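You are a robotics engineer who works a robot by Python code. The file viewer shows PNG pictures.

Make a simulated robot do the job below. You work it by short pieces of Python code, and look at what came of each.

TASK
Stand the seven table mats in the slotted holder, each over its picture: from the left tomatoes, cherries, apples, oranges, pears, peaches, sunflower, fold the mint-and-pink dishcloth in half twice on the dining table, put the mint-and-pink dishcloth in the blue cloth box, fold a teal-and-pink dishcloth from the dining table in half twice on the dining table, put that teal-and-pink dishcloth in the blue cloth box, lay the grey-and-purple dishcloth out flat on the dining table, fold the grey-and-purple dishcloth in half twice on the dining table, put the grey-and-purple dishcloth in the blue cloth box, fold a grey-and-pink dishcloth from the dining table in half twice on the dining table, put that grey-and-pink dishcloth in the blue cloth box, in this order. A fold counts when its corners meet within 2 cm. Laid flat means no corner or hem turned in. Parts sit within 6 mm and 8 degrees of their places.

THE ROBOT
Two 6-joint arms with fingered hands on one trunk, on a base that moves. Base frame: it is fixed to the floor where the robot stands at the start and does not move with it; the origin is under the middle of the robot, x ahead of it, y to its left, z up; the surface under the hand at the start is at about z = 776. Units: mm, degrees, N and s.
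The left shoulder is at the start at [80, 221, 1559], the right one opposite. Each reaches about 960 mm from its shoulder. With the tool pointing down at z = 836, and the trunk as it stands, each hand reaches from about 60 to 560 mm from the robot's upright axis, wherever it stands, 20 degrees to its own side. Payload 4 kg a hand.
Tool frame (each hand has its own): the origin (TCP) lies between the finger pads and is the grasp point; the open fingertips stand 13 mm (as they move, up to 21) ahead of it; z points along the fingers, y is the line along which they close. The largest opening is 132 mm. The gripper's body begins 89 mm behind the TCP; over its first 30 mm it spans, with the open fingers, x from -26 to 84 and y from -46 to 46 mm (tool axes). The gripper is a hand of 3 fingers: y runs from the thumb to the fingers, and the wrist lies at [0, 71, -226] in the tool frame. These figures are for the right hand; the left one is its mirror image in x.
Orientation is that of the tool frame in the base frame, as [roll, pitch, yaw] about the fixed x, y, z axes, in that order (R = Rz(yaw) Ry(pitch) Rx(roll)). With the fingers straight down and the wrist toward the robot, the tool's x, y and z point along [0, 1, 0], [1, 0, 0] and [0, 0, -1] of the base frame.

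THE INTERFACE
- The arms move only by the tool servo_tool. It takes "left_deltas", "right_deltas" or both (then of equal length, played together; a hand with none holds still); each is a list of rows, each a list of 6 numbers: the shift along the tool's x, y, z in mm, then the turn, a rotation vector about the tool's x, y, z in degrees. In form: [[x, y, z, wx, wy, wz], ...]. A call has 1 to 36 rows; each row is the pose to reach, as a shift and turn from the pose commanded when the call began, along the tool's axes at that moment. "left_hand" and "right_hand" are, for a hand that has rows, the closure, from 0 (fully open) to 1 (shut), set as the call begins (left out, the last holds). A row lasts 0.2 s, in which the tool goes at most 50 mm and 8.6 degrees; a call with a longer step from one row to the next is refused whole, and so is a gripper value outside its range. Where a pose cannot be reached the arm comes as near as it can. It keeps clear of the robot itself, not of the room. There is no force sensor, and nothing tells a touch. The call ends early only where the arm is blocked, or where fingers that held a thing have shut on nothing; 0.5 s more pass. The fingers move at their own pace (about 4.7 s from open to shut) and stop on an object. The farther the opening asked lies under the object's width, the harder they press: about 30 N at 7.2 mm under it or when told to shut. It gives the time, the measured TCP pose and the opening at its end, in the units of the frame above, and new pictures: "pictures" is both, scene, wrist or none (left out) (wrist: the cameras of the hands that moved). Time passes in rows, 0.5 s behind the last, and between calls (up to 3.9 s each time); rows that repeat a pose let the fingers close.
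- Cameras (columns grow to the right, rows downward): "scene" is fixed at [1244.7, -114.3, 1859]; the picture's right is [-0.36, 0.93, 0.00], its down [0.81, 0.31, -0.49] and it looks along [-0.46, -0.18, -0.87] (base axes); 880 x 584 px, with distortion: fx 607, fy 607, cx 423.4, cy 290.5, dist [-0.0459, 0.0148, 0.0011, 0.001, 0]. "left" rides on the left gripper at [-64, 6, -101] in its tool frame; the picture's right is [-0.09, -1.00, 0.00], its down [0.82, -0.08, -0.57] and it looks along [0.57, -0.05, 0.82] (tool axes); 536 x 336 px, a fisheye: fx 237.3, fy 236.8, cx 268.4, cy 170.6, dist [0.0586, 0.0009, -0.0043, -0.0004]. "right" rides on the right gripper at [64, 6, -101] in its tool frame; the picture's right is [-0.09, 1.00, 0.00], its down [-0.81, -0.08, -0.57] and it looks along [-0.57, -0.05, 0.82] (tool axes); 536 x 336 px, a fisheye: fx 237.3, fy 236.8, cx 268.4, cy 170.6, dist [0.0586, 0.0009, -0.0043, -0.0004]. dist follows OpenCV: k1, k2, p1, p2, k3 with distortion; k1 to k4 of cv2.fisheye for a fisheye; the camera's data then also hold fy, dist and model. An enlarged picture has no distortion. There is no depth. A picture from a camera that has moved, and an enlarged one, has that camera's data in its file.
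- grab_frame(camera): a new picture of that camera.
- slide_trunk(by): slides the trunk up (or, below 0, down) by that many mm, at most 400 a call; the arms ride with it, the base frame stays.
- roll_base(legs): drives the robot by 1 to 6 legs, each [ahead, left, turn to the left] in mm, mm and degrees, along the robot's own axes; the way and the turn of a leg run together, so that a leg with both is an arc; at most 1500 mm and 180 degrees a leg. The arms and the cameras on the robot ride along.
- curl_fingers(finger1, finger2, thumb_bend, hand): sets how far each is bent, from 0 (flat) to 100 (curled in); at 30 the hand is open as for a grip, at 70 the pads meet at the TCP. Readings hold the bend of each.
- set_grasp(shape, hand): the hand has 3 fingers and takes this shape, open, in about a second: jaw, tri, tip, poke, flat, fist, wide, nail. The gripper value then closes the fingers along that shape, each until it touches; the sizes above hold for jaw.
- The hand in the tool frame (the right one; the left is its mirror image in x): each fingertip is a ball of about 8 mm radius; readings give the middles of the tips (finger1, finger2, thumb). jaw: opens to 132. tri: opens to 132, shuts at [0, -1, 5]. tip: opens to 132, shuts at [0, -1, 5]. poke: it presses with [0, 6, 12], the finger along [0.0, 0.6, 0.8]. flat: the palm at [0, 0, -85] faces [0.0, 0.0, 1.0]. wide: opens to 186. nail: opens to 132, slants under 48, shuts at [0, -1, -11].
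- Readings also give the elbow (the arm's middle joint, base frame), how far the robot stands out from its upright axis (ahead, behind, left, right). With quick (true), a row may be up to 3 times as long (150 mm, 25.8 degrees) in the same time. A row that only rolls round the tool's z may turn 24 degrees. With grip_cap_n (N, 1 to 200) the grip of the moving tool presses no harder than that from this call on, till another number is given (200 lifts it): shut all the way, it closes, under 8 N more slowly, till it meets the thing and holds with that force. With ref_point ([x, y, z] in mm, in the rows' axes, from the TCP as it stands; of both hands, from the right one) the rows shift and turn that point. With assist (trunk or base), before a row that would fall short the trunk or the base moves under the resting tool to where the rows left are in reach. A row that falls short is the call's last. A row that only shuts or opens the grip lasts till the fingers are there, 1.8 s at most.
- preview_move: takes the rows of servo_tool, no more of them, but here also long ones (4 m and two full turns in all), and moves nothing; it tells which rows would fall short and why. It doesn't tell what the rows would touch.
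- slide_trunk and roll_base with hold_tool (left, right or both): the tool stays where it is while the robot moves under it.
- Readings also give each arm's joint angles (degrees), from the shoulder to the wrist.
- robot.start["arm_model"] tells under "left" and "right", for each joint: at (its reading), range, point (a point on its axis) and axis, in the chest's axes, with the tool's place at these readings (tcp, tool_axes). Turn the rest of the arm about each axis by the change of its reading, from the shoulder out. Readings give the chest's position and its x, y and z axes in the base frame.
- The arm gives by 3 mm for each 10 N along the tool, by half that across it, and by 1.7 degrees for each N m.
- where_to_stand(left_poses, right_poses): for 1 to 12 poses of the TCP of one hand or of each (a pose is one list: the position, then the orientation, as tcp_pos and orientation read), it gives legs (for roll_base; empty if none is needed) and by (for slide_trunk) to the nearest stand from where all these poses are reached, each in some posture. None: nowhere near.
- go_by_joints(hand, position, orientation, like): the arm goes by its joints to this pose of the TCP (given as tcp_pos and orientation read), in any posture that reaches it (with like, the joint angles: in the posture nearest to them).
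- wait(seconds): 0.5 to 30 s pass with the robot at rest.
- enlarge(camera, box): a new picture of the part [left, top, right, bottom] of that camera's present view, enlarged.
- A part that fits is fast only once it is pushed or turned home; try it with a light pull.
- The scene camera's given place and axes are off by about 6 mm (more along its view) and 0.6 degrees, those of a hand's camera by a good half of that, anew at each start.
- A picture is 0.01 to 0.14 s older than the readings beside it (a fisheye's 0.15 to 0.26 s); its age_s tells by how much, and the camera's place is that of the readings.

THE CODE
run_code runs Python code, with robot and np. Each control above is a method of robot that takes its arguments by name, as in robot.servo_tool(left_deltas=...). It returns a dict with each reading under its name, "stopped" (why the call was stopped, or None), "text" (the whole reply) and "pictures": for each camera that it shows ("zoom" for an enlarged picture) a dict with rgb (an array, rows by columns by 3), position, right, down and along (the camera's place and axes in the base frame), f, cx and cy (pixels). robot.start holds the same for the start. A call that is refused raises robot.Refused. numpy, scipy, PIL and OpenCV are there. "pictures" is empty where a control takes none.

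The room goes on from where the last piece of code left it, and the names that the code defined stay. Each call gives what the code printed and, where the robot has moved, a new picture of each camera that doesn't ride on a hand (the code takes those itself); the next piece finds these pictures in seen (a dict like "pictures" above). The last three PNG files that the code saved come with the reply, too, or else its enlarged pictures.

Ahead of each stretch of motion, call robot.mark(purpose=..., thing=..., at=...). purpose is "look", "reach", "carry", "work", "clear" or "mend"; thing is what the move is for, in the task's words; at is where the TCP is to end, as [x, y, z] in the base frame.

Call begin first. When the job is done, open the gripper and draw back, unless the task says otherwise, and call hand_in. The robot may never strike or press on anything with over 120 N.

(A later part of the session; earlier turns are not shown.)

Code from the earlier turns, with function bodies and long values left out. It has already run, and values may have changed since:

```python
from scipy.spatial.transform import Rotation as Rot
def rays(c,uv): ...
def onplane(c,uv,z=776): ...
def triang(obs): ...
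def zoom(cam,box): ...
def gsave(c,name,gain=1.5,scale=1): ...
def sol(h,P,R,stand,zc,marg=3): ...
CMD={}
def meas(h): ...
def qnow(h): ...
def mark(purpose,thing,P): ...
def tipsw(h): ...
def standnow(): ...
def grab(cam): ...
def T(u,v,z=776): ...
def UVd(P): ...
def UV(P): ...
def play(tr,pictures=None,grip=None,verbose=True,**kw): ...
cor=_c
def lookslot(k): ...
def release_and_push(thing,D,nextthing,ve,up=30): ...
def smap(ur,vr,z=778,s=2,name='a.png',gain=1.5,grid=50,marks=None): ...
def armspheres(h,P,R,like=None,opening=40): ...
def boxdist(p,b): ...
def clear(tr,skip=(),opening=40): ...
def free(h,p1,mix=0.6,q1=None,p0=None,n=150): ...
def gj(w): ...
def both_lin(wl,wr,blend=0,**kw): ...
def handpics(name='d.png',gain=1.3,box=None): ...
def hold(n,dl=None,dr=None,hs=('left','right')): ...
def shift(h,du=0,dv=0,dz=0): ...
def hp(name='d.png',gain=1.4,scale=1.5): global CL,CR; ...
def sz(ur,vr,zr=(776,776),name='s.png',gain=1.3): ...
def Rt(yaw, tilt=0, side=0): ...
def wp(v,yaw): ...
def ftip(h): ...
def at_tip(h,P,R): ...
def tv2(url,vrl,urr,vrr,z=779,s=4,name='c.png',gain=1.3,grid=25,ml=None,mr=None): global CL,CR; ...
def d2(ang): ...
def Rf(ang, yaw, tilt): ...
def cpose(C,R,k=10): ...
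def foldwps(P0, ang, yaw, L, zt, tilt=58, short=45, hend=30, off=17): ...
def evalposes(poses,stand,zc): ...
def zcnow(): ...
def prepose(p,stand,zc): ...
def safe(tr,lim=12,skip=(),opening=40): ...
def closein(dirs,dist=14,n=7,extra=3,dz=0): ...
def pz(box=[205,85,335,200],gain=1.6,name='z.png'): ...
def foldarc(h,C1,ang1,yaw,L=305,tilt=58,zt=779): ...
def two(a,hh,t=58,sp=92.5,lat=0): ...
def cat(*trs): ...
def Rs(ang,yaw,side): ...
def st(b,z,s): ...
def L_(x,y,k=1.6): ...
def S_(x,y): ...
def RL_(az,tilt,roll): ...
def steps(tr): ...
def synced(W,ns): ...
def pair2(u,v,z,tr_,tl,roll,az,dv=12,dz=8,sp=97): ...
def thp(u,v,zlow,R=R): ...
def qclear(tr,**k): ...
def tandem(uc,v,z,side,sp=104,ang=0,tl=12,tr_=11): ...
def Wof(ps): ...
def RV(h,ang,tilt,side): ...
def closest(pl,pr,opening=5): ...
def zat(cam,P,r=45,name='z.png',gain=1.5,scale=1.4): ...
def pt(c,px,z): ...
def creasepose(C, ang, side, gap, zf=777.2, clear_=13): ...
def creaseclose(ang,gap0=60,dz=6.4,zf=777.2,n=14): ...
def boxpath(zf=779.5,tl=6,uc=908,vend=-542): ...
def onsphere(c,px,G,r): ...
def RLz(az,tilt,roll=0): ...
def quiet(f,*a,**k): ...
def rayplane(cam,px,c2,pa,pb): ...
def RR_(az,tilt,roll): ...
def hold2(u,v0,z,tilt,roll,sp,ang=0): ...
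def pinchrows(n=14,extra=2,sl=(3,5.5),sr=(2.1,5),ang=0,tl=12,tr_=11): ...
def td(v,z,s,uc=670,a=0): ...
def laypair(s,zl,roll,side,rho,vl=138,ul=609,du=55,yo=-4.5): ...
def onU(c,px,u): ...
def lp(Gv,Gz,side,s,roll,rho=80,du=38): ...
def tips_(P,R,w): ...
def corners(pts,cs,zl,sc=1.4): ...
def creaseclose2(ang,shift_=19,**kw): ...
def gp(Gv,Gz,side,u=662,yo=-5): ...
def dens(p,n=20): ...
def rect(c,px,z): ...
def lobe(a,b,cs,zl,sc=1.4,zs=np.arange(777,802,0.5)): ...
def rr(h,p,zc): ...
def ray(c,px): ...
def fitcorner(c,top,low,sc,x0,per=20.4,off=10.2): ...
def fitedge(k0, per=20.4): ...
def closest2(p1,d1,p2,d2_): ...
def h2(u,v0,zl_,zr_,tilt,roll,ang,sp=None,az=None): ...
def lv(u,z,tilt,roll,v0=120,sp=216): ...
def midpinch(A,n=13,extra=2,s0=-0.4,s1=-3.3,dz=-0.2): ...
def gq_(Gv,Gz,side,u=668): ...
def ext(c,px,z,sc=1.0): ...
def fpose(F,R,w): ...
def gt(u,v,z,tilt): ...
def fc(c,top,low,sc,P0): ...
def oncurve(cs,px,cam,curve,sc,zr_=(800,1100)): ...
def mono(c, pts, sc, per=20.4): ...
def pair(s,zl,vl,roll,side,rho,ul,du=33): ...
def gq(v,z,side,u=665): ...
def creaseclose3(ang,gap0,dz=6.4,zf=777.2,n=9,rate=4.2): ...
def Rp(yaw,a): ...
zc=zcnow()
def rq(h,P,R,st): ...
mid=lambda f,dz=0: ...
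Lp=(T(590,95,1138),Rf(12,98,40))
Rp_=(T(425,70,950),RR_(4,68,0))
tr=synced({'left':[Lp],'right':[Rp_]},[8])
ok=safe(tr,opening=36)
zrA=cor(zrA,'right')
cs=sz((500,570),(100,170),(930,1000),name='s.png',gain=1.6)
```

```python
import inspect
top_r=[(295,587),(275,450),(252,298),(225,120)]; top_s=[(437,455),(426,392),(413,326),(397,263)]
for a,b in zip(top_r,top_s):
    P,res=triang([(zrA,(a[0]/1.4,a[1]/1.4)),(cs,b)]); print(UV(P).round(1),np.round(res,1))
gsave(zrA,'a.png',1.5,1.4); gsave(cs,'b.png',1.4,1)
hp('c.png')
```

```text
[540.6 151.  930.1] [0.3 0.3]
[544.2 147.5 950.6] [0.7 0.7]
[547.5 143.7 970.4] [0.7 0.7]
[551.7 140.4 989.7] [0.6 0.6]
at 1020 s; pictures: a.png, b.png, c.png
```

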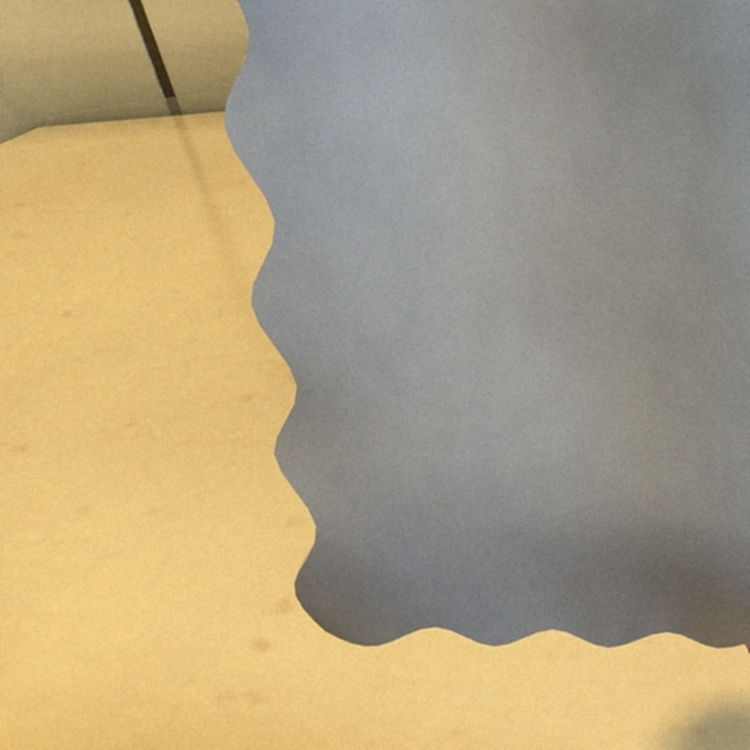

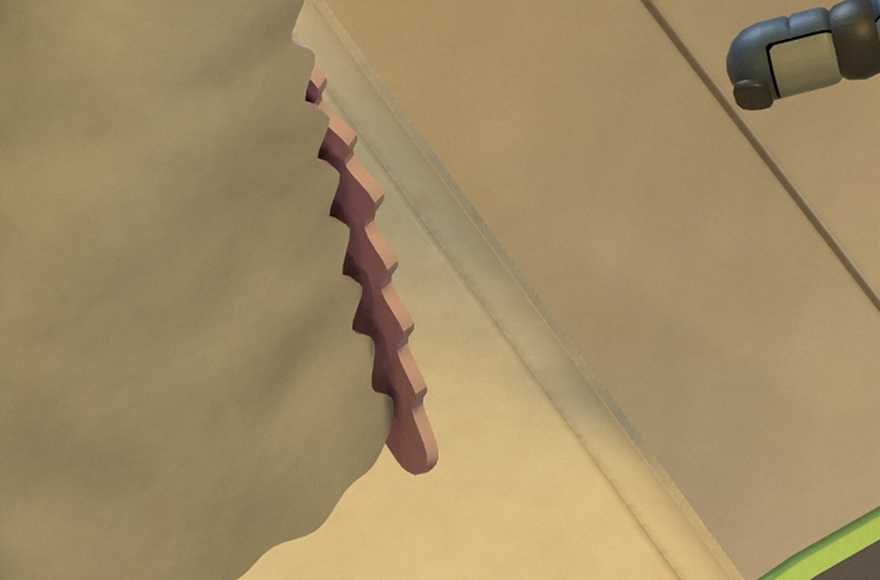

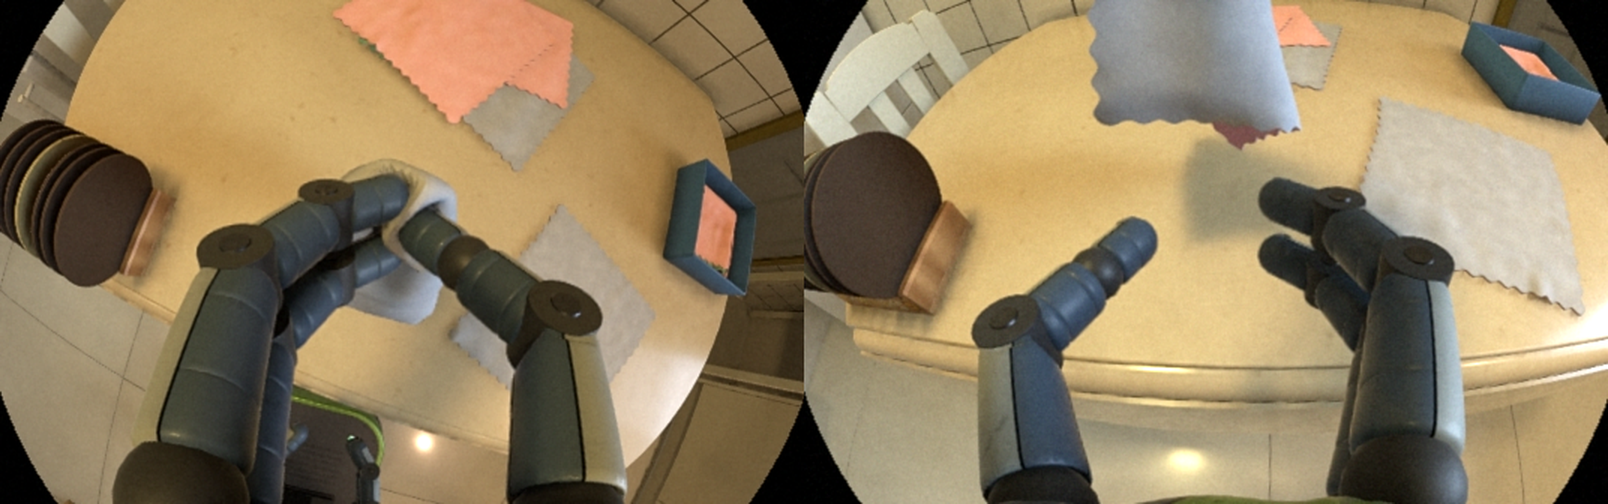

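```python
top=[(295,587),(275,450),(252,298),(225,120)]; low=[(370,645),(495,645),(610,646),(725,646)]
fc(zrA,top,low,1.4,T(539,153,920))
# lower crests by distance from the corner
Pt=np.array([triang([(zrA,(a[0]/1.4,a[1]/1.4)),(cs,b)])[0] for a,b in zip(top_r,top_s)])
a=(Pt[3]-Pt[0]); a/=np.linalg.norm(a); C=Pt[0]-a*10.2; print('C',UV(C),'a',UVd(a))
for k,px in enumerate(low):
    d=rays(zrA,(px[0]/1.4,px[1]/1.4))[0]; o=np.array(zrA['position']); t=((C-o)@a)/(d@a); P=o+d*t; print('perp',UV(P).round(1),np.linalg.norm(P-C))
    ts=np.arange(100,350,.2); Ps=o+ts[:,None]*d; e=np.linalg.norm(Ps-C,axis=1)-(10.2+20.4*k); i=np.where(np.diff(np.sign(e))!=0)[0]; print('   dist',[UV(Ps[j]).round(1).tolist() for j in i])
c=grab('scene'); gsave(c,'a.png',1.2,1.5)
s2=sz((470,660),(20,220),(800,1150),'b.png')
zl=zat('left',T(560,130,1000),r=80,name='c.png')
```

```text
(np.float64(1.8), [535.0, 149.0, 924.0], [0.1, -0.19, 0.98], [0.19, -0.96, -0.21], -79)
(np.float64(1.88), [537.0, 151.0, 921.0], [0.42, -0.07, 0.91], [0.13, -0.98, -0.13], -83)
(np.float64(44.11), [645.0, 187.0, 864.0], [0.18, -0.09, 0.98], [-0.13, -0.99, -0.07], -98)
C [538.8 152.7 920.2] a [ 0.2 -0.2  1. ]
perp [541.7 142.1 917.8] 11.279150993840911
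   dist []
perp [546.3 121.5 913.3] 32.890690795645945
   dist []
perp [550.4 101.7 909. ] 53.4962595970983
   dist []
perp [554.9  81.3 904.5] 74.91254883502901
   dist []
at 1020 s; pictures: a.png, b.png, c.png
```

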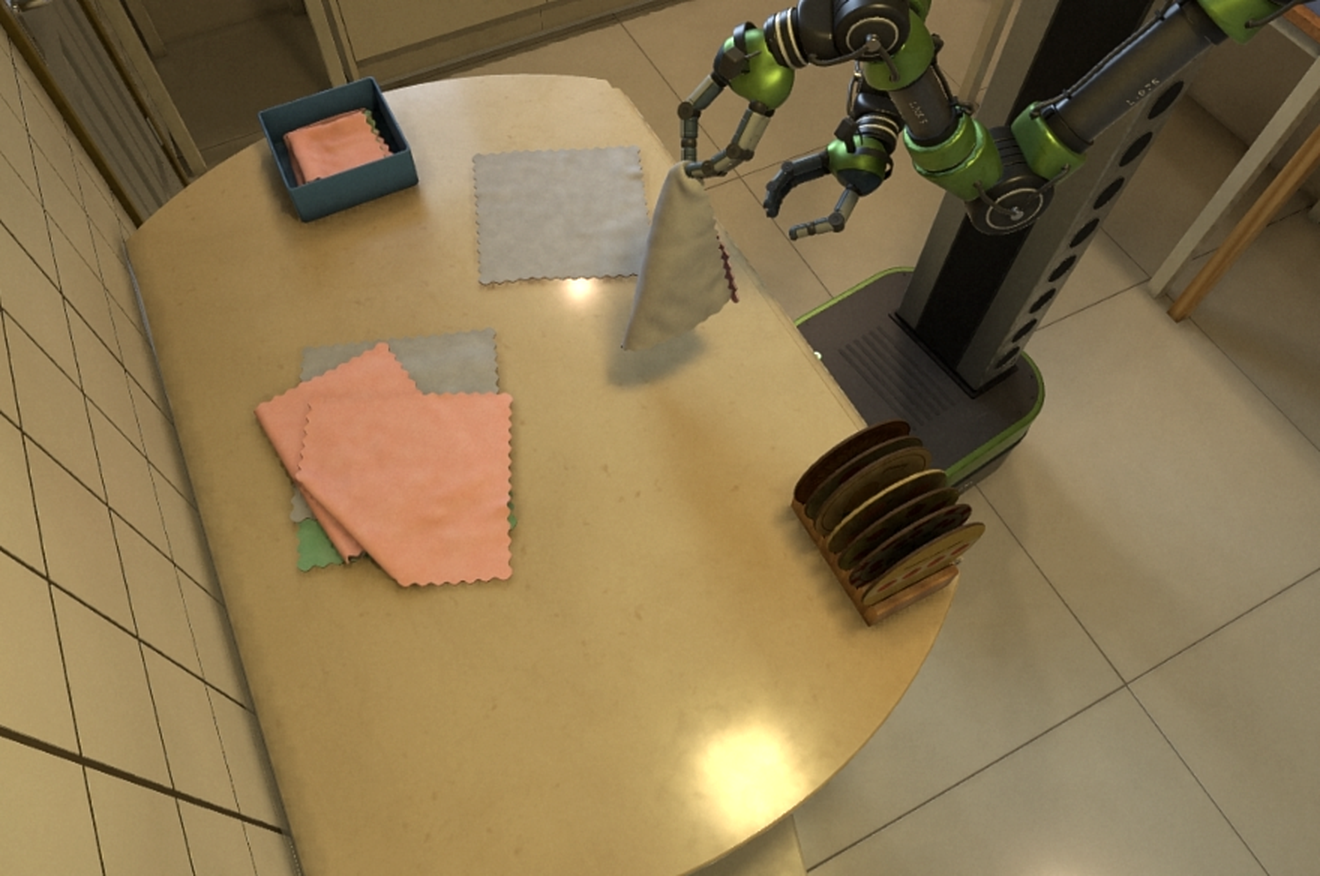

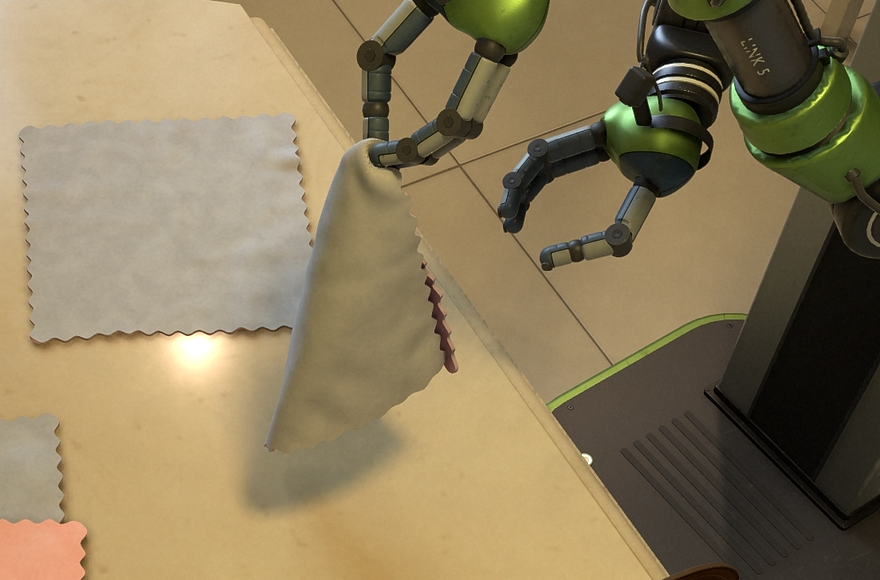

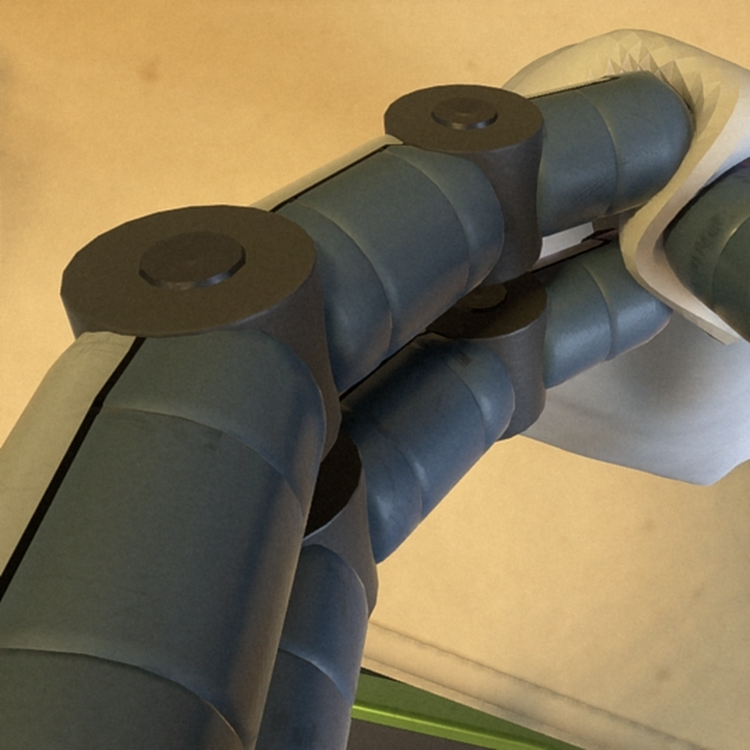

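```python
z1=zoom('right',[180,0,350,115]); gsave(z1,'a.png',1.5,1.0); z1=cor(z1,'right')
s2=sz((520,700),(20,180),(800,960),'b.png')
print(z1['rgb'].shape,s2['rgb'].shape, UV(z1['position']))
```

```text
(536, 536, 3) (580, 880, 3) [ 352.9   60.5 1050.9]
at 1020 s; pictures: a.png, b.png
```

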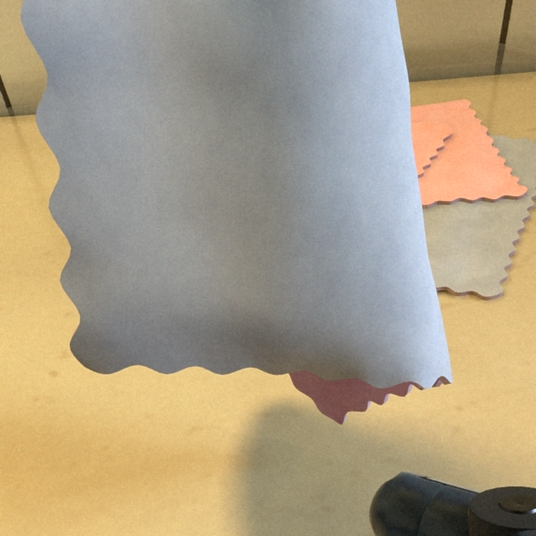

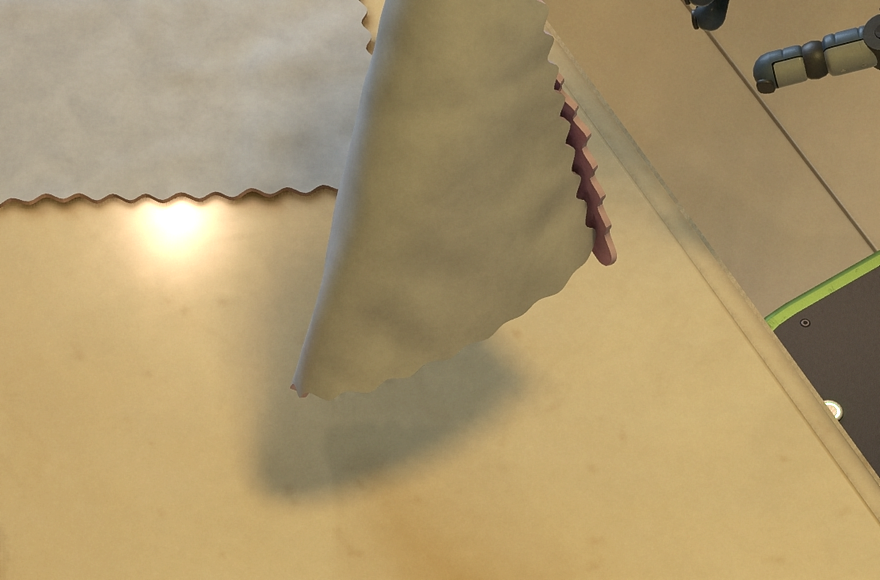

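```python
P,res=triang([(z1,(342,422)),(s2,(303,396))]); print(UV(P),res)
P,res=triang([(z1,(342,422)),(s2,(292,387))]); print(UV(P),res)
# far panel lower crests in scene, assume heights
for px,z in [((575,275),918),((545,297),912),((515,318),905),((483,341),897),((455,356),890),((420,369),880),((385,383),872),((345,397),860)]:
    print(px,UV(np.ravel(onplane(s2,np.array(px,float),z))).round(0))
for px in [(160,373),(225,374),(288,373),(342,378),(392,388),(425,390),(450,383)]:
    print(px,[UV(np.ravel(onplane(z1,np.array(px,float),z))).round(0).tolist() for z in (915,900,885,870)])
print(UV(meas('left')[0]), UV(tipsw('left')).round(0), qnow('left') if 'qnow' in dir() else '')
```

```text
[664.   59.2 784.6] [np.float64(4.753816930567436), np.float64(4.753816930567216)]
[666.2  56.1 785.5] [np.float64(1.0585745691591775), np.float64(1.058574569159298)]
(575, 275) [558. 144. 918.]
(545, 297) [574. 146. 912.]
(515, 318) [590. 146. 905.]
(483, 341) [607. 146. 897.]
(455, 356) [620. 143. 890.]
(420, 369) [635. 136. 880.]
(385, 383) [651. 131. 872.]
(345, 397) [668. 122. 860.]
(160, 373) [[544.0, 123.0, 915.0], [565.0, 130.0, 900.0], [586.0, 137.0, 885.0], [608.0, 144.0, 870.0]]
(225, 374) [[542.0, 99.0, 915.0], [563.0, 103.0, 900.0], [583.0, 108.0, 885.0], [604.0, 112.0, 870.0]]
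(288, 373) [[541.0, 76.0, 915.0], [561.0, 78.0, 900.0], [582.0, 80.0, 885.0], [603.0, 82.0, 870.0]]
(342, 378) [[536.0, 57.0, 915.0], [557.0, 57.0, 900.0], [577.0, 57.0, 885.0], [597.0, 56.0, 870.0]]
(392, 388) [[530.0, 41.0, 915.0], [549.0, 38.0, 900.0], [569.0, 36.0, 885.0], [588.0, 34.0, 870.0]]
(425, 390) [[528.0, 30.0, 915.0], [547.0, 26.0, 900.0], [567.0, 23.0, 885.0], [586.0, 20.0, 870.0]]
(450, 383) [[531.0, 21.0, 915.0], [551.0, 17.0, 900.0], [570.0, 13.0, 885.0], [590.0, 8.0, 870.0]]
[ 589.4   95.4 1138.2] [[ 600.  104. 1142.]
 [ 583.   98. 1125.]
 [ 596.   87. 1136.]] [-25.8  24.8 120.3  14.8 -88.1 121.3]
at 1020 s; pictures: none, as the robot has not moved
```

```python
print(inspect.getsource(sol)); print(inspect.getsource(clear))
zc=zcnow(); print(zc)
for P in [(600,75,1138),(600,120,1138),(580,160,1138),(560,120,1138)]:
  for a in (12,32,52,62,72,82):
    print(P,a,[rq('left',P,Rf(a,98,t),standnow()) for t in (40,25)])
for az in (-20,-10,0,10):
    print(az,[rq('right',(540,100,935),RR_(az,t,r),standnow()) for t,r in ((68,0),(76,35),(82,45))])
```

```text
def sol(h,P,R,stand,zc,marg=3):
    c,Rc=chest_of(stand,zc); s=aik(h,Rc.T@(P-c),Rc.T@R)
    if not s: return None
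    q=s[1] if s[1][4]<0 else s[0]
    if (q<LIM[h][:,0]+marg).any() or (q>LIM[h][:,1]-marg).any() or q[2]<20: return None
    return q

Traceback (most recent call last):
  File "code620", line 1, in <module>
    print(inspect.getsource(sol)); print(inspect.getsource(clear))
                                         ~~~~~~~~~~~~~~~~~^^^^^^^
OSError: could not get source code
at 1020 s; pictures: none, as the robot has not moved
```

```python
zc=zcnow(); print(zc)
for P in [(600,75,1138),(600,120,1138),(580,160,1138),(560,120,1138)]:
  for a in (12,32,52,62,72,82):
    print(P,a,[rq('left',P,Rf(a,98,t),standnow()) for t in (40,25)])
for az in (-20,-10,0,10):
    print(az,[rq('right',(540,100,935),RR_(az,t,r),standnow()) for t,r in ((68,0),(76,35),(82,45))])
```

```text
1370.4
(600, 75, 1138) 12 [[-27, 27, 115, 14, -85, 122], [-24, 36, 107, 21, -97, 130]]
(600, 75, 1138) 32 [[-34, 30, 110, -9, -83, 138], [-29, 36, 106, 2, -93, 145]]
(600, 75, 1138) 52 [[-39, 35, 101, -30, -84, 155], [-33, 39, 100, -16, -92, 160]]
(600, 75, 1138) 62 [[-40, 38, 95, -38, -86, 164], [-35, 41, 96, -24, -93, 168]]
(600, 75, 1138) 72 [None, None]
(600, 75, 1138) 82 [None, None]
(600, 120, 1138) 12 [[-22, 26, 118, 18, -87, 119], [-19, 34, 109, 25, -99, 127]]
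(600, 120, 1138) 32 [[-29, 28, 114, -5, -84, 135], [-24, 35, 109, 6, -95, 142]]
(600, 120, 1138) 52 [[-34, 32, 106, -26, -85, 152], [-29, 37, 104, -12, -93, 157]]
(600, 120, 1138) 62 [[-36, 35, 100, -35, -86, 160], [-31, 39, 101, -21, -94, 164]]
(600, 120, 1138) 72 [[-37, 38, 94, -43, -89, 168], None]
(600, 120, 1138) 82 [None, None]
(580, 160, 1138) 12 [[-17, 23, 123, 22, -91, 117], [-15, 32, 115, 28, -103, 126]]
(580, 160, 1138) 32 [[-25, 24, 121, -1, -87, 132], [-20, 32, 115, 9, -98, 140]]
(580, 160, 1138) 52 [[-31, 28, 114, -23, -87, 148], [-25, 33, 112, -10, -96, 154]]
(580, 160, 1138) 62 [[-33, 31, 108, -33, -88, 156], [-27, 35, 108, -19, -97, 161]]
(580, 160, 1138) 72 [[-34, 34, 102, -41, -91, 164], [-29, 37, 104, -27, -97, 168]]
(580, 160, 1138) 82 [None, None]
(560, 120, 1138) 12 [[-23, 22, 125, 17, -90, 121], [-20, 30, 117, 24, -102, 130]]
(560, 120, 1138) 32 [[-31, 24, 122, -7, -88, 136], [-26, 31, 117, 5, -99, 143]]
(560, 120, 1138) 52 [[-37, 28, 113, -28, -88, 151], [-31, 33, 112, -14, -98, 157]]
(560, 120, 1138) 62 [[-38, 31, 108, -37, -90, 159], [-32, 35, 109, -23, -98, 164]]
(560, 120, 1138) 72 [[-39, 34, 102, -45, -93, 167], None]
(560, 120, 1138) 82 [None, None]
-20 [[-41, -2, 102, -43, -37, 149], [-42, 0, 101, -31, -53, 108], [-43, 1, 99, -37, -55, 103]]
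-10 [[-37, -6, 106, -21, -29, 127], [-38, -4, 106, -17, -47, 92], [-39, -4, 104, -25, -49, 88]]
0 [[-31, -8, 109, 11, -27, 93], [-32, -7, 109, 0, -45, 71], [-34, -7, 107, -9, -44, 68]]
10 [[-24, -9, 110, 39, -34, 64], [-26, -8, 110, 19, -48, 49], [-28, -9, 109, 11, -44, 45]]
at 1020 s; pictures: none, as the robot has not moved
```

```python
W={'left':[(T(600,120,1139),Rf(62,98,40))],'right':[(T(450,135,912),RR_(-14,76,32))]}
tr=synced(W,[13]); ok=safe(tr); print(ok)
if ok:
    mark('reach','grey-and-purple dishcloth',T(450,135,912))
    play(tr,grip={'right':gj(44)})
```

```text
clear: {'arms': -57}
False
at 1020 s; pictures: none, as the robot has not moved
```

```python
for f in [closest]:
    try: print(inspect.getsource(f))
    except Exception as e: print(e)
import io,contextlib
def cl(tr,**k):
    with contextlib.redirect_stdout(io.StringIO()):
        return clear(tr,**k)
for a,t in ((52,40),(52,25),(62,25),(62,10),(42,40),(42,25)):
  for Pl in [(600,120,1139),(640,170,1139),(680,120,1139),(640,60,1139)]:
    rel=Rot.from_rotvec([0,0,np.radians(a-12)]).as_matrix()@np.array([-50,58,-218.]); Cc=np.array(Pl)+rel
    out=[]
    for az in (-20,-10):
        g=Cc+np.array([22,-8,17]); w=g+np.array([-80,20,-20])
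        tr={'left':[(T(*Pl),Rf(a,98,t))]*2,'right':[(T(*w),RR_(az,76,32)),(T(*g),RR_(az,76,32))]}
        if any(sol(h,P,R,standnow(),zc) is None for h in tr for P,R in tr[h]): out.append(None); continue
        out.append(cl(tr))
    print(a,t,Pl,out)
```

```text
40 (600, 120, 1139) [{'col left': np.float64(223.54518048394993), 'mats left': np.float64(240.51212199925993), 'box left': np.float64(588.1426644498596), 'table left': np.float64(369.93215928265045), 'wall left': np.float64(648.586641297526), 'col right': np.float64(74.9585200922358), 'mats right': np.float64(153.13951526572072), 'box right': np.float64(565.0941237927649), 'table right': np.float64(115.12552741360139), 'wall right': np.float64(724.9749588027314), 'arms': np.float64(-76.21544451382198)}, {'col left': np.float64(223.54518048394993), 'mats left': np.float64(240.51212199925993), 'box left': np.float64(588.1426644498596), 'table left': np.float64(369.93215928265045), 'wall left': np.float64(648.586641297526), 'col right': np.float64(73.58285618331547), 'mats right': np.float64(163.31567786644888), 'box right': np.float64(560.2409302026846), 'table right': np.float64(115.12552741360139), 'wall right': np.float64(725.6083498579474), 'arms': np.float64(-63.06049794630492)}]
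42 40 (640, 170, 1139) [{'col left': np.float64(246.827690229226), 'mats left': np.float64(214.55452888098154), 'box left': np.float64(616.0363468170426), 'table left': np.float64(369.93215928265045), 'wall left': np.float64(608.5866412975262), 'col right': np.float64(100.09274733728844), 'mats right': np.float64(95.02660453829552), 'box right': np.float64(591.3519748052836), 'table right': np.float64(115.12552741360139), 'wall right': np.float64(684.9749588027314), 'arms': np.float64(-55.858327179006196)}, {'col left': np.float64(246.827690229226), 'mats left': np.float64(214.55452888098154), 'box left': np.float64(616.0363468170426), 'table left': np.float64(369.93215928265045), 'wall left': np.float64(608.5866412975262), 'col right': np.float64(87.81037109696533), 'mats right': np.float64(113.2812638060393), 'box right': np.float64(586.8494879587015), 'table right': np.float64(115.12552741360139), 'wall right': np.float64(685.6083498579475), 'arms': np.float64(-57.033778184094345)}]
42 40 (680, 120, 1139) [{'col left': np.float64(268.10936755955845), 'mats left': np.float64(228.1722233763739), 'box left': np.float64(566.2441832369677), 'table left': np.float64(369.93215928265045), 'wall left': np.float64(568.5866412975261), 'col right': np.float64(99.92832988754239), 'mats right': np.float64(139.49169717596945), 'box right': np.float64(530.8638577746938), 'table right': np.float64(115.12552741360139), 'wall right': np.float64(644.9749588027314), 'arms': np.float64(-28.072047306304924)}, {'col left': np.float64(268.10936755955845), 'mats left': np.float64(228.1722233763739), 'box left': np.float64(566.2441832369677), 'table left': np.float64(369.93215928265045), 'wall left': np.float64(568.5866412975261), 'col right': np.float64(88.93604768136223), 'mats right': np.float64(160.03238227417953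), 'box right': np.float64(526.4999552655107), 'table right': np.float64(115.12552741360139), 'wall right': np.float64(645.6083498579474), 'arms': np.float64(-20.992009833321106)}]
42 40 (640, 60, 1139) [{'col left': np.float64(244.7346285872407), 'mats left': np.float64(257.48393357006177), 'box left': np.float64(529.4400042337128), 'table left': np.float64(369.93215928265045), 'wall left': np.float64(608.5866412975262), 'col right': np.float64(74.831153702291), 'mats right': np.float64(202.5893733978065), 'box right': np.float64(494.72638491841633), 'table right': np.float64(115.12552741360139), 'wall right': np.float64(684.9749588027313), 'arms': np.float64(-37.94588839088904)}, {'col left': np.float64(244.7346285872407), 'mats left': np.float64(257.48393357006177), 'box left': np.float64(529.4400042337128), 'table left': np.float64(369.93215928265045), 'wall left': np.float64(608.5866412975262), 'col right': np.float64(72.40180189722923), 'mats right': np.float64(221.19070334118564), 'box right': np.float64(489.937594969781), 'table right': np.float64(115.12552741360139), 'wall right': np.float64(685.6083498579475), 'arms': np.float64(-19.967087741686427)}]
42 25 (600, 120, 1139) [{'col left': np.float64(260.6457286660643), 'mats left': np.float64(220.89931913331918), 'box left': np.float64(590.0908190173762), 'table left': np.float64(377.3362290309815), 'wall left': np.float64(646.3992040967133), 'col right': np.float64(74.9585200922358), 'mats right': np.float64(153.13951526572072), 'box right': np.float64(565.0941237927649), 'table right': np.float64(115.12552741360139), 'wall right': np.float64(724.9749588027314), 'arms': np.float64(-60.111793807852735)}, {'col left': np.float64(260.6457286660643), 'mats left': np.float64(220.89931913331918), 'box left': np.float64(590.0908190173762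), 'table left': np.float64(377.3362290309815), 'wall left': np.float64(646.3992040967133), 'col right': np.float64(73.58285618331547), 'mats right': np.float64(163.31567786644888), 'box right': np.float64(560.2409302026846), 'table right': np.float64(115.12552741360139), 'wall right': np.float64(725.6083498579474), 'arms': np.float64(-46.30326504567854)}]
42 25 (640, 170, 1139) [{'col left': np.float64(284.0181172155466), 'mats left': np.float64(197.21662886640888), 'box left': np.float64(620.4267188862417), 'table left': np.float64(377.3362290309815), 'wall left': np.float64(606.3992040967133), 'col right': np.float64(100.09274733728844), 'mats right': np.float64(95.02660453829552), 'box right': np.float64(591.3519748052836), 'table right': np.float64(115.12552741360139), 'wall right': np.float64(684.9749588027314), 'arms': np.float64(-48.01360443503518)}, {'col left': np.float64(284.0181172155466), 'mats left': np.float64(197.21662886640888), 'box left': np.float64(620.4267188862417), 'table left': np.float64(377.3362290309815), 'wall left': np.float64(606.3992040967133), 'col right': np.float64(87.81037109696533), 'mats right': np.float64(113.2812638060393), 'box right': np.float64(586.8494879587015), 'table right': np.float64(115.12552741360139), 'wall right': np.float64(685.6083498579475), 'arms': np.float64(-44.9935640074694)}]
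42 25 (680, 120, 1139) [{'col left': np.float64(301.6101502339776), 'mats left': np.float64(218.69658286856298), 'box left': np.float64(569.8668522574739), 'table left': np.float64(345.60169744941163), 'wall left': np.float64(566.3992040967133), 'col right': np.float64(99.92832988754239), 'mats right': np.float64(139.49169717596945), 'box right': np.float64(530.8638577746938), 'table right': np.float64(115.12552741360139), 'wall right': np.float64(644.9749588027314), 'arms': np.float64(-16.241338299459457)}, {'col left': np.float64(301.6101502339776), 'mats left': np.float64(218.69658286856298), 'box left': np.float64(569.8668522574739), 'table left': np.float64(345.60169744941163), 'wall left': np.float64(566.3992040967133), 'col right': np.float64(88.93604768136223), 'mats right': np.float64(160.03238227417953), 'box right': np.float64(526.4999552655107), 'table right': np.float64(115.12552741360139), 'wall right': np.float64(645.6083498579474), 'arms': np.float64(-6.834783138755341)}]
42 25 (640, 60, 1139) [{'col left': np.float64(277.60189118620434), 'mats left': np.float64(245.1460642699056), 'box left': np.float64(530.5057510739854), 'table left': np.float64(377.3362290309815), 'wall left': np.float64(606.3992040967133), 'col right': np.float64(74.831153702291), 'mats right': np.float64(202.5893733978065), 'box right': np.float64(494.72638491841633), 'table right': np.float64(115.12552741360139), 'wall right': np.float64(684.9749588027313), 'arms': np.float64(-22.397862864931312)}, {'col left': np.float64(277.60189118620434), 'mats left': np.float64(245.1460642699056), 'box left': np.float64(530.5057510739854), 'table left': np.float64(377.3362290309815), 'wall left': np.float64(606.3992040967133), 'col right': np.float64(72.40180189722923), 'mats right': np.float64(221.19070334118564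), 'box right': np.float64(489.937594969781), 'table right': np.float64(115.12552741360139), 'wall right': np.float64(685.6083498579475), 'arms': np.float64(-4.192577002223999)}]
at 1020 s; pictures: none, as the robot has not moved
```

```python
res=[]
for a in (42,52,62):
 for t in (40,25,10):
  for Pl in [(u,v,1139) for u in (660,700) for v in (0,40,80)]:
    rel=Rot.from_rotvec([0,0,np.radians(a-12)]).as_matrix()@np.array([-50,58,-218.]); Cc=np.array(Pl)+rel
    for az in (-20,-10):
        g=Cc+np.array([22,-8,17]); w=g+np.array([-55,14,-25])
        tr={'left':[(T(*Pl),Rf(a,98,t))]*2,'right':[(T(*w),RR_(az,76,32)),(T(*g),RR_(az,76,32))]}
        if any(sol(h,P,R,standnow(),zc) is None for h in tr for P,R in tr[h]): continue
        o=cl(tr); res.append((a,t,Pl,az,round(o['arms'])))
for r in res:
    if r[-1]>5: print(r)
```

```text
(42, 40, (660, 0, 1139), -20, 17)
(42, 40, (660, 0, 1139), -10, 36)
(42, 40, (660, 40, 1139), -10, 17)
(42, 40, (700, 0, 1139), -20, 43)
(42, 40, (700, 0, 1139), -10, 60)
(42, 40, (700, 40, 1139), -20, 27)
(42, 40, (700, 40, 1139), -10, 41)
(42, 40, (700, 80, 1139), -20, 14)
(42, 40, (700, 80, 1139), -10, 25)
(42, 25, (660, 0, 1139), -20, 29)
(42, 25, (660, 0, 1139), -10, 49)
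(42, 25, (660, 40, 1139), -20, 10)
(42, 25, (660, 40, 1139), -10, 29)
(42, 25, (660, 80, 1139), -10, 11)
(42, 25, (700, 0, 1139), -20, 58)
(42, 25, (700, 0, 1139), -10, 76)
(42, 25, (700, 40, 1139), -20, 39)
(42, 25, (700, 40, 1139), -10, 55)
(42, 25, (700, 80, 1139), -20, 24)
(42, 25, (700, 80, 1139), -10, 37)
(42, 10, (660, 0, 1139), -20, 52)
(42, 10, (660, 0, 1139), -10, 73)
(42, 10, (660, 40, 1139), -20, 34)
(42, 10, (660, 40, 1139), -10, 53)
(42, 10, (660, 80, 1139), -20, 18)
(42, 10, (660, 80, 1139), -10, 35)
(42, 10, (700, 0, 1139), -20, 84)
(42, 10, (700, 0, 1139), -10, 102)
(42, 10, (700, 40, 1139), -20, 64)
(42, 10, (700, 40, 1139), -10, 81)
(42, 10, (700, 80, 1139), -20, 48)
(42, 10, (700, 80, 1139), -10, 63)
(52, 40, (660, 0, 1139), -20, 25)
(52, 40, (660, 0, 1139), -10, 43)
(52, 40, (660, 40, 1139), -20, 6)
(52, 40, (660, 40, 1139), -10, 22)
(52, 40, (700, 0, 1139), -20, 54)
(52, 40, (700, 0, 1139), -10, 70)
(52, 40, (700, 40, 1139), -20, 34)
(52, 40, (700, 40, 1139), -10, 48)
(52, 40, (700, 80, 1139), -20, 19)
(52, 40, (700, 80, 1139), -10, 30)
(52, 25, (660, 0, 1139), -20, 37)
(52, 25, (660, 0, 1139), -10, 57)
(52, 25, (660, 40, 1139), -20, 17)
(52, 25, (660, 40, 1139), -10, 35)
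(52, 25, (660, 80, 1139), -10, 16)
(52, 25, (700, 0, 1139), -20, 68)
(52, 25, (700, 0, 1139), -10, 85)
(52, 25, (700, 40, 1139), -20, 47)
(52, 25, (700, 40, 1139), -10, 62)
(52, 25, (700, 80, 1139), -20, 30)
(52, 25, (700, 80, 1139), -10, 43)
(52, 10, (660, 40, 1139), -20, 38)
(52, 10, (660, 40, 1139), -10, 58)
(52, 10, (660, 80, 1139), -20, 21)
(52, 10, (660, 80, 1139), -10, 39)
(52, 10, (700, 40, 1139), -20, 68)
(52, 10, (700, 40, 1139), -10, 85)
(52, 10, (700, 80, 1139), -20, 51)
(52, 10, (700, 80, 1139), -10, 66)
(62, 40, (660, 80, 1139), -10, 12)
(62, 40, (700, 80, 1139), -20, 30)
(62, 40, (700, 80, 1139), -10, 40)
(62, 25, (660, 80, 1139), -20, 10)
(62, 25, (660, 80, 1139), -10, 25)
at 1020 s; pictures: none, as the robot has not moved
```

```python
W={'left':[(T(690,50,1143),Rf(54,98,38))],'right':[(T(528,84,908),RR_(-14,76,32))]}
tr=synced(W,[14]); ok=safe(tr); print(ok)
if ok:
    mark('reach','grey-and-purple dishcloth',T(528,84,908))
    play(tr,grip={'right':gj(44)})
```

```text
clear: {'arms': -4}
False
at 1020 s; pictures: none, as the robot has not moved
```

```python
W={'left':[(T(660,60,1142),Rf(30,98,38)),(T(692,45,1143),Rf(54,98,36))],'right':[(T(460,55,935),RR_(0,72,14)),(T(535,77,908),RR_(-13,76,32))]}
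tr=synced(W,[7,8])
print([round(cl({h:[tr[h][i]] for h in tr})['arms']) for i in range(len(tr['left']))])
ok=safe(tr,lim=8); print(ok)
```

```text
[69, 67, 64, 63, 63, 57, 51, 45, 38, 30, 24, 21, 21, 23, 25]
clear: {'arms': 20}
True
at 1020 s; pictures: none, as the robot has not moved
```

```python
mark('reach','grey-and-purple dishcloth',T(535,77,908))
play(tr,grip={'right':gj(44)})
```

```text
left at [ 691.4   44.5 1143.8] err [-0.6 -0.5  0.8] ang [ 0.1 -0.1 -0. ] w 0.0 t 1023.7
right at [533.9  76.9 908.6] err [-1.1 -0.1  0.6] ang [ 0.3  0.1 -0. ] w 43.4 t 1023.7
at 1024 s; pictures: scene
```

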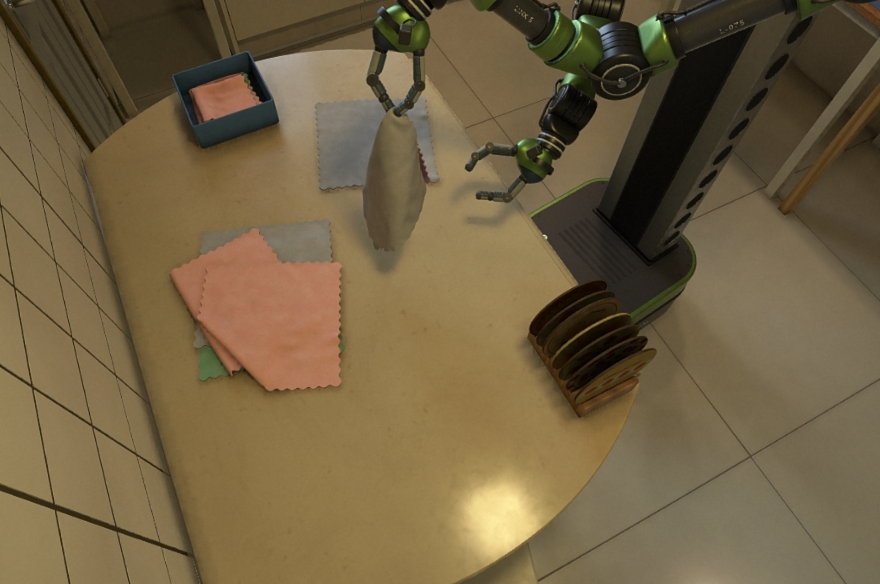

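```python
hp('a.png')
cs=sz((590,690),(10,110),(900,1000),'b.png')
zr=zat('right',T(620,55,935),r=70,name='c.png')
```

```text
at 1026 s; pictures: a.png, b.png, c.png
```

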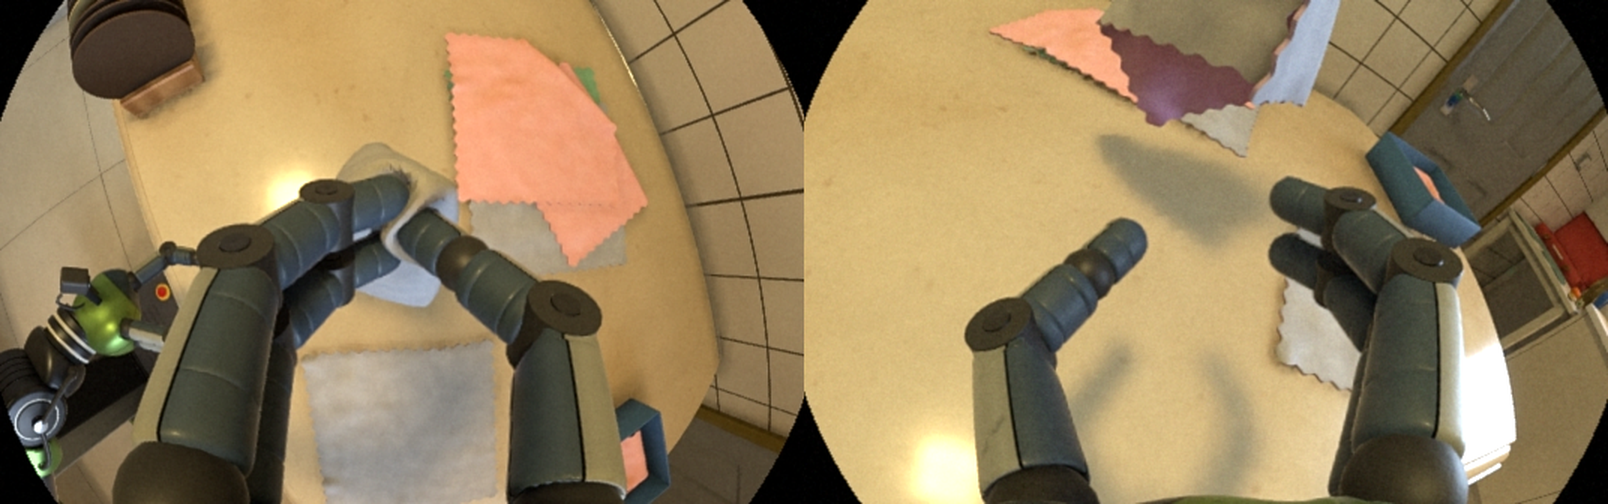

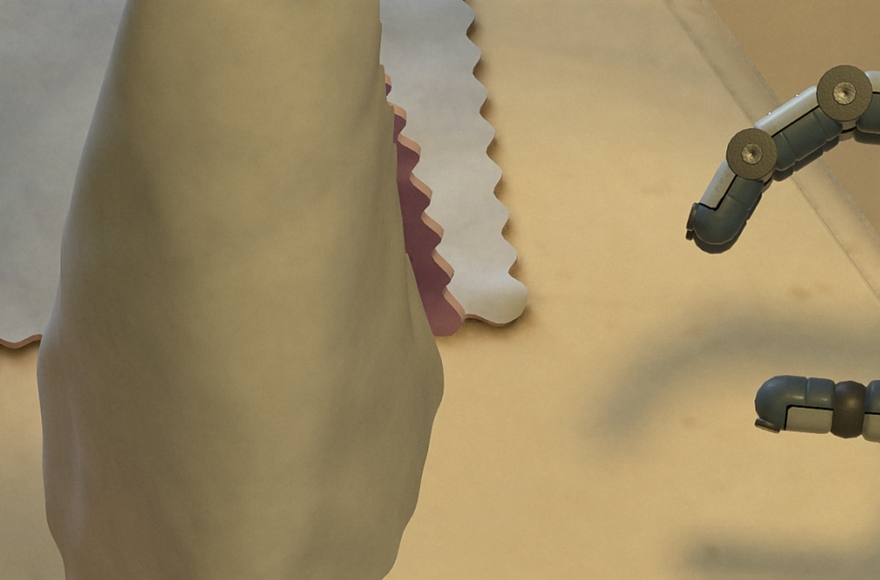

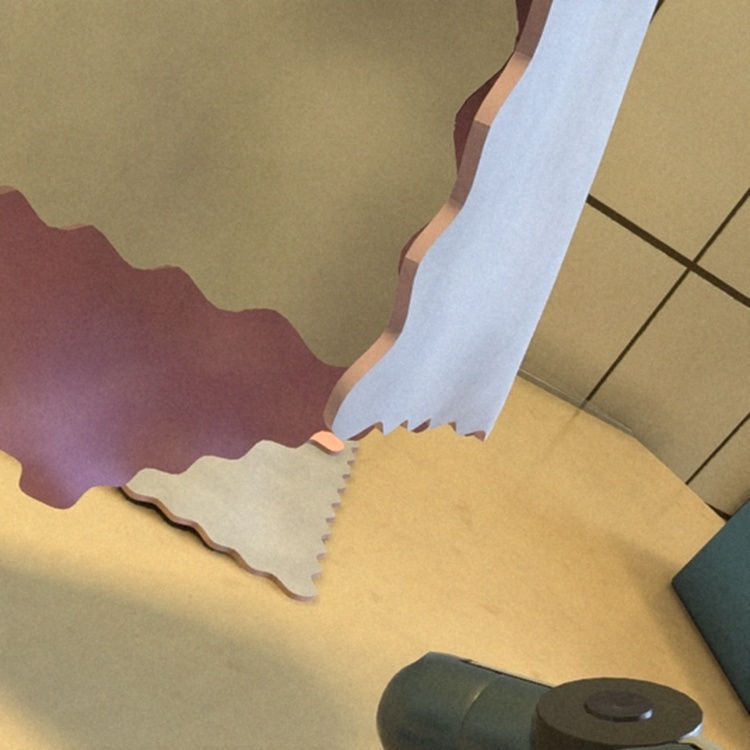

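```python
Pt=[]
for a,b in [((332,408),(463,316)),((411,261),(452,272)),((480,123),(442,231))]:
    P,res=triang([(zr,(a[0]/1.4,a[1]/1.4)),(cs,b)]); Pt.append(P); print(UV(P).round(1),np.round(res,1))
Pt=np.array(Pt); a=Pt[2]-Pt[0]; a/=np.linalg.norm(a); C=Pt[0]-a*10.2; print('C',UV(C).round(1),'a',UVd(a).round(2))
o=np.array(zr['position']); print(UV(o))
def chain(c,P0,pxs,sc=1.4,per=20.4,far=True):
    o=np.array(c['position']); out=[]
    for px in pxs:
        d=rays(c,(px[0]/sc,px[1]/sc))[0]; t0=(P0-o)@d; h=np.linalg.norm(o+d*t0-P0); dt=np.sqrt(max(per**2-h*h,0))
        P0=o+d*(t0+(dt if far else -dt)); out.append(UV(P0))
    return np.array(out).round(0)
print('near low',chain(zr,C,[(347,441)],per=10.2))
P1=T(*chain(zr,C,[(347,441)],per=10.2)[0]); print(chain(zr,P1,[(386,435),(410,431),(433,426)]))
for dpt in (195,205,215):
    d=rays(zr,(340/1.4,368/1.4))[0]; P0=o+d*(np.linalg.norm(C-o)+dpt-195+5); print('far',UV(P0).round(0),chain(zr,P0,[(225,311),(135,268),(58,230)]).tolist())
```

```text
[628.   52.1 925.9] [0.6 0.6]
[632.3  52.1 950.4] [1.6 1.6]
[635.7  52.  970.3] [1.4 1.4]
C [626.3  52.1 915.9] a [ 0.2 -0.   1. ]
[455.5 126.3 991.3]
near low [[631.  44. 921.]]
[[646.  30. 919.]
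 [662.  18. 916.]
 [678.   5. 914.]]
far [637.  50. 930.] [[643.0, 73.0, 928.0], [656.0, 88.0, 924.0], [670.0, 102.0, 919.0]]
far [646.  47. 927.] [[652.0, 70.0, 925.0], [663.0, 87.0, 921.0], [677.0, 101.0, 917.0]]
far [654.  43. 924.] [[661.0, 68.0, 922.0], [671.0, 85.0, 919.0], [684.0, 100.0, 914.0]]
at 1026 s; pictures: none, as the robot has not moved
```

```python
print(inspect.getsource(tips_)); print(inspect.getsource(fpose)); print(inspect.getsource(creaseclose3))
for w in (0,12,22,30): print(w,tips_(w))
```

```text
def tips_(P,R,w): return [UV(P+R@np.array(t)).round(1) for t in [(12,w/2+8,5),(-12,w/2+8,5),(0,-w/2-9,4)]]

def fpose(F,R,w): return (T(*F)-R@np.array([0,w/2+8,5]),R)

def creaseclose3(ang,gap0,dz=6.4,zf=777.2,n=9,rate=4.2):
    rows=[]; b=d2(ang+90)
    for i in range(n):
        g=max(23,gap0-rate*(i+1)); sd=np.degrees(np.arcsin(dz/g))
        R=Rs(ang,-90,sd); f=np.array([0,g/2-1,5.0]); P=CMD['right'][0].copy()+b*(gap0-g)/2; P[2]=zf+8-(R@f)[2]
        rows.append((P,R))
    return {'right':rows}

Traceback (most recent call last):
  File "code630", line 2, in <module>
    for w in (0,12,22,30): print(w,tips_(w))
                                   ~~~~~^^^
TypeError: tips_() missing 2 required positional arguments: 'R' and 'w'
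at 1026 s; pictures: none, as the robot has not moved
```

```python
def tpose(TH,R,w): return (T(*TH)-R@np.array([0,-w/2-9,4]),R)
Cn=np.array([627,52,919.]); an=np.array([0.18,0,0.98]); bn=np.array([0.77,-0.62,-0.14]); nn=np.array([0.62,0.79,0])
Rg=RR_(-21,72,0)
def thumb_at(s,h=21,off=11): return Cn+an*h+bn*s+nn*off
Wp=tpose(thumb_at(-16),Rg,24); Wg=tpose(thumb_at(18),Rg,24)
print(UV(Wp[0]),tips_(*Wp,24),UV(Wg[0]),tips_(*Wg,24))
tr=synced({'right':[Wp]},[5]); tr2=dict(right=tr['right']+[Wg]); tr2['left']=[CMD['left']]*len(tr2['right'])
ok=safe(tr2,lim=8); print(ok)
if ok:
    mark('reach','grey-and-purple dishcloth',Wg[0]); play(tr,grip={'right':gj(24)})
```

```text
[614.2  52.4 943.1] [array([614.9,  30.7, 952.9]), array([608. ,  33.3, 930.1]), array([625.3,  70.6, 941.8])] [640.4  31.3 938.3] [array([641.1,   9.6, 948.2]), array([634.2,  12.2, 925.3]), array([651.5,  49.5, 937.1])]
clear: {'arms': 24}
True
right at [613.9  52.1 943.4] err [-0.3 -0.3  0.3] ang [ 0.3  0.2 -0.1] w 23.8 t 1027.7
at 1028 s; pictures: scene
```

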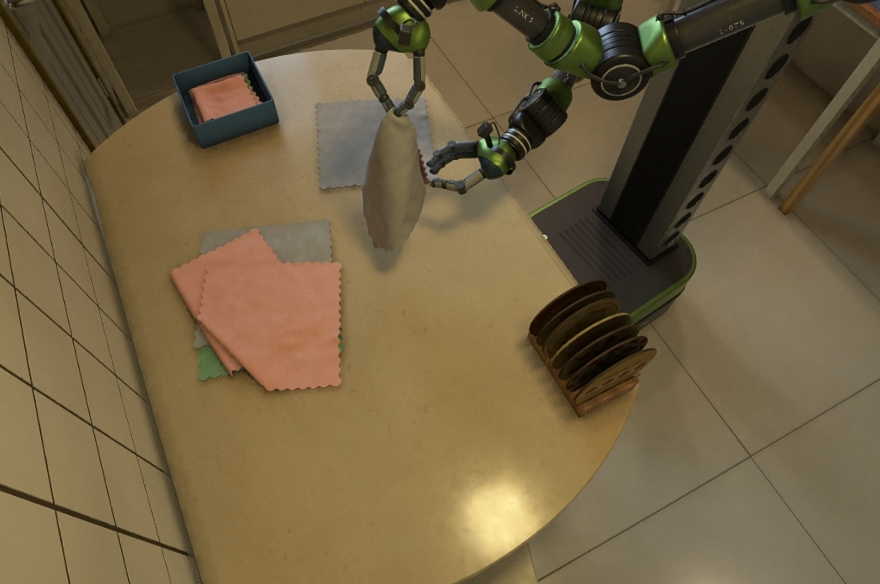

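```python
cs=sz((590,670),(20,90),(910,980),'b.png')
zr=zat('right',T(630,52,940),r=70,name='c.png'); print(UV(tipsw('right')).round(1))
```

```text
[[614.7  30.5 953. ]
 [607.2  32.8 930.5]
 [625.4  70.5 941.1]]
at 1029 s; pictures: b.png, c.png
```

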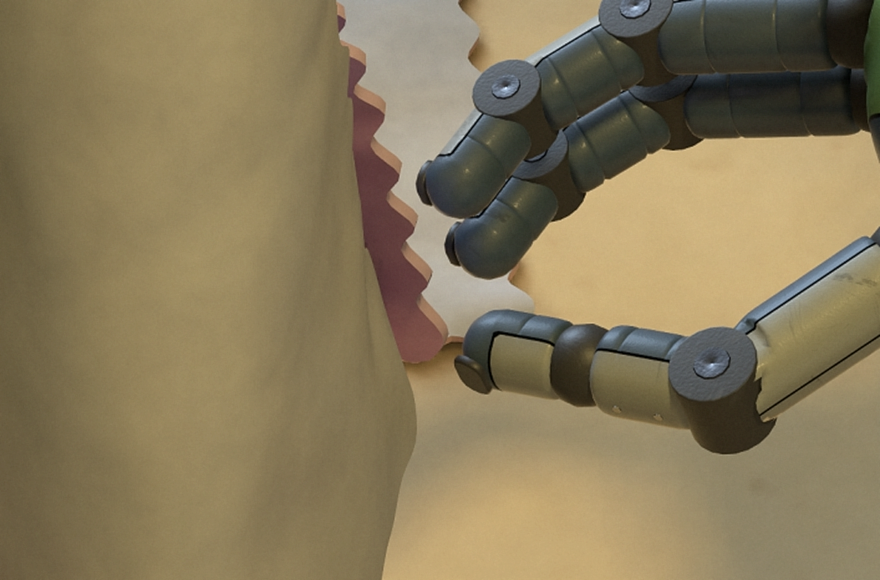

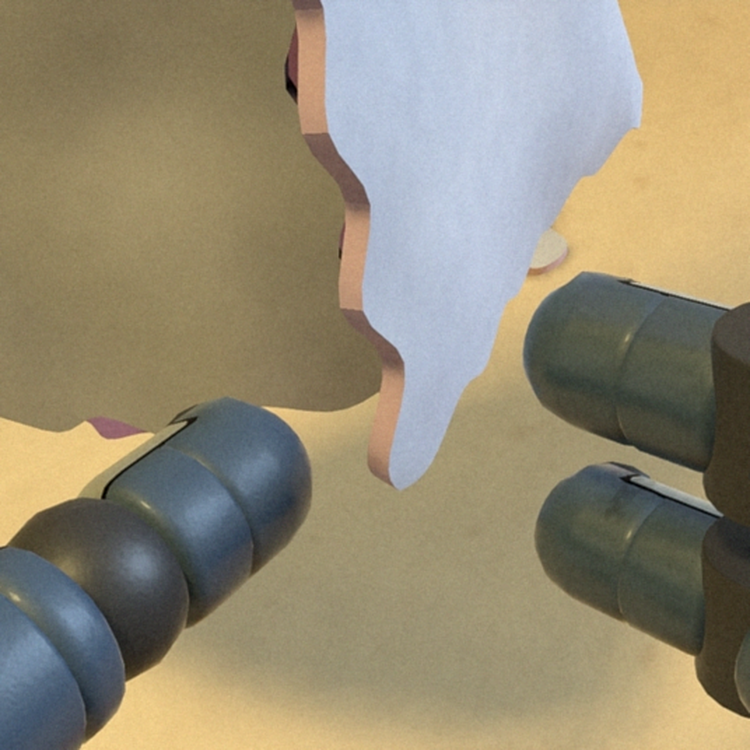

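```python
Wg=tpose(thumb_at(18,h=20,off=11),Rg,24)
play(synced({'right':[Wg]},[5]))
cs=sz((590,670),(20,90),(910,980),'b.png')
zr=zat('right',T(638,45,940),r=70,name='c.png'); print(UV(tipsw('right')).round(1))
```

```text
right at [640.   30.6 938. ] err [-0.2 -0.7  0.7] ang [ 0.3  0.2 -0.1] w 23.8 t 1031.0
[[640.8   9.  947.6]
 [633.3  11.3 925.1]
 [651.5  49.  935.7]]
at 1031 s; pictures: scene, b.png, c.png
```

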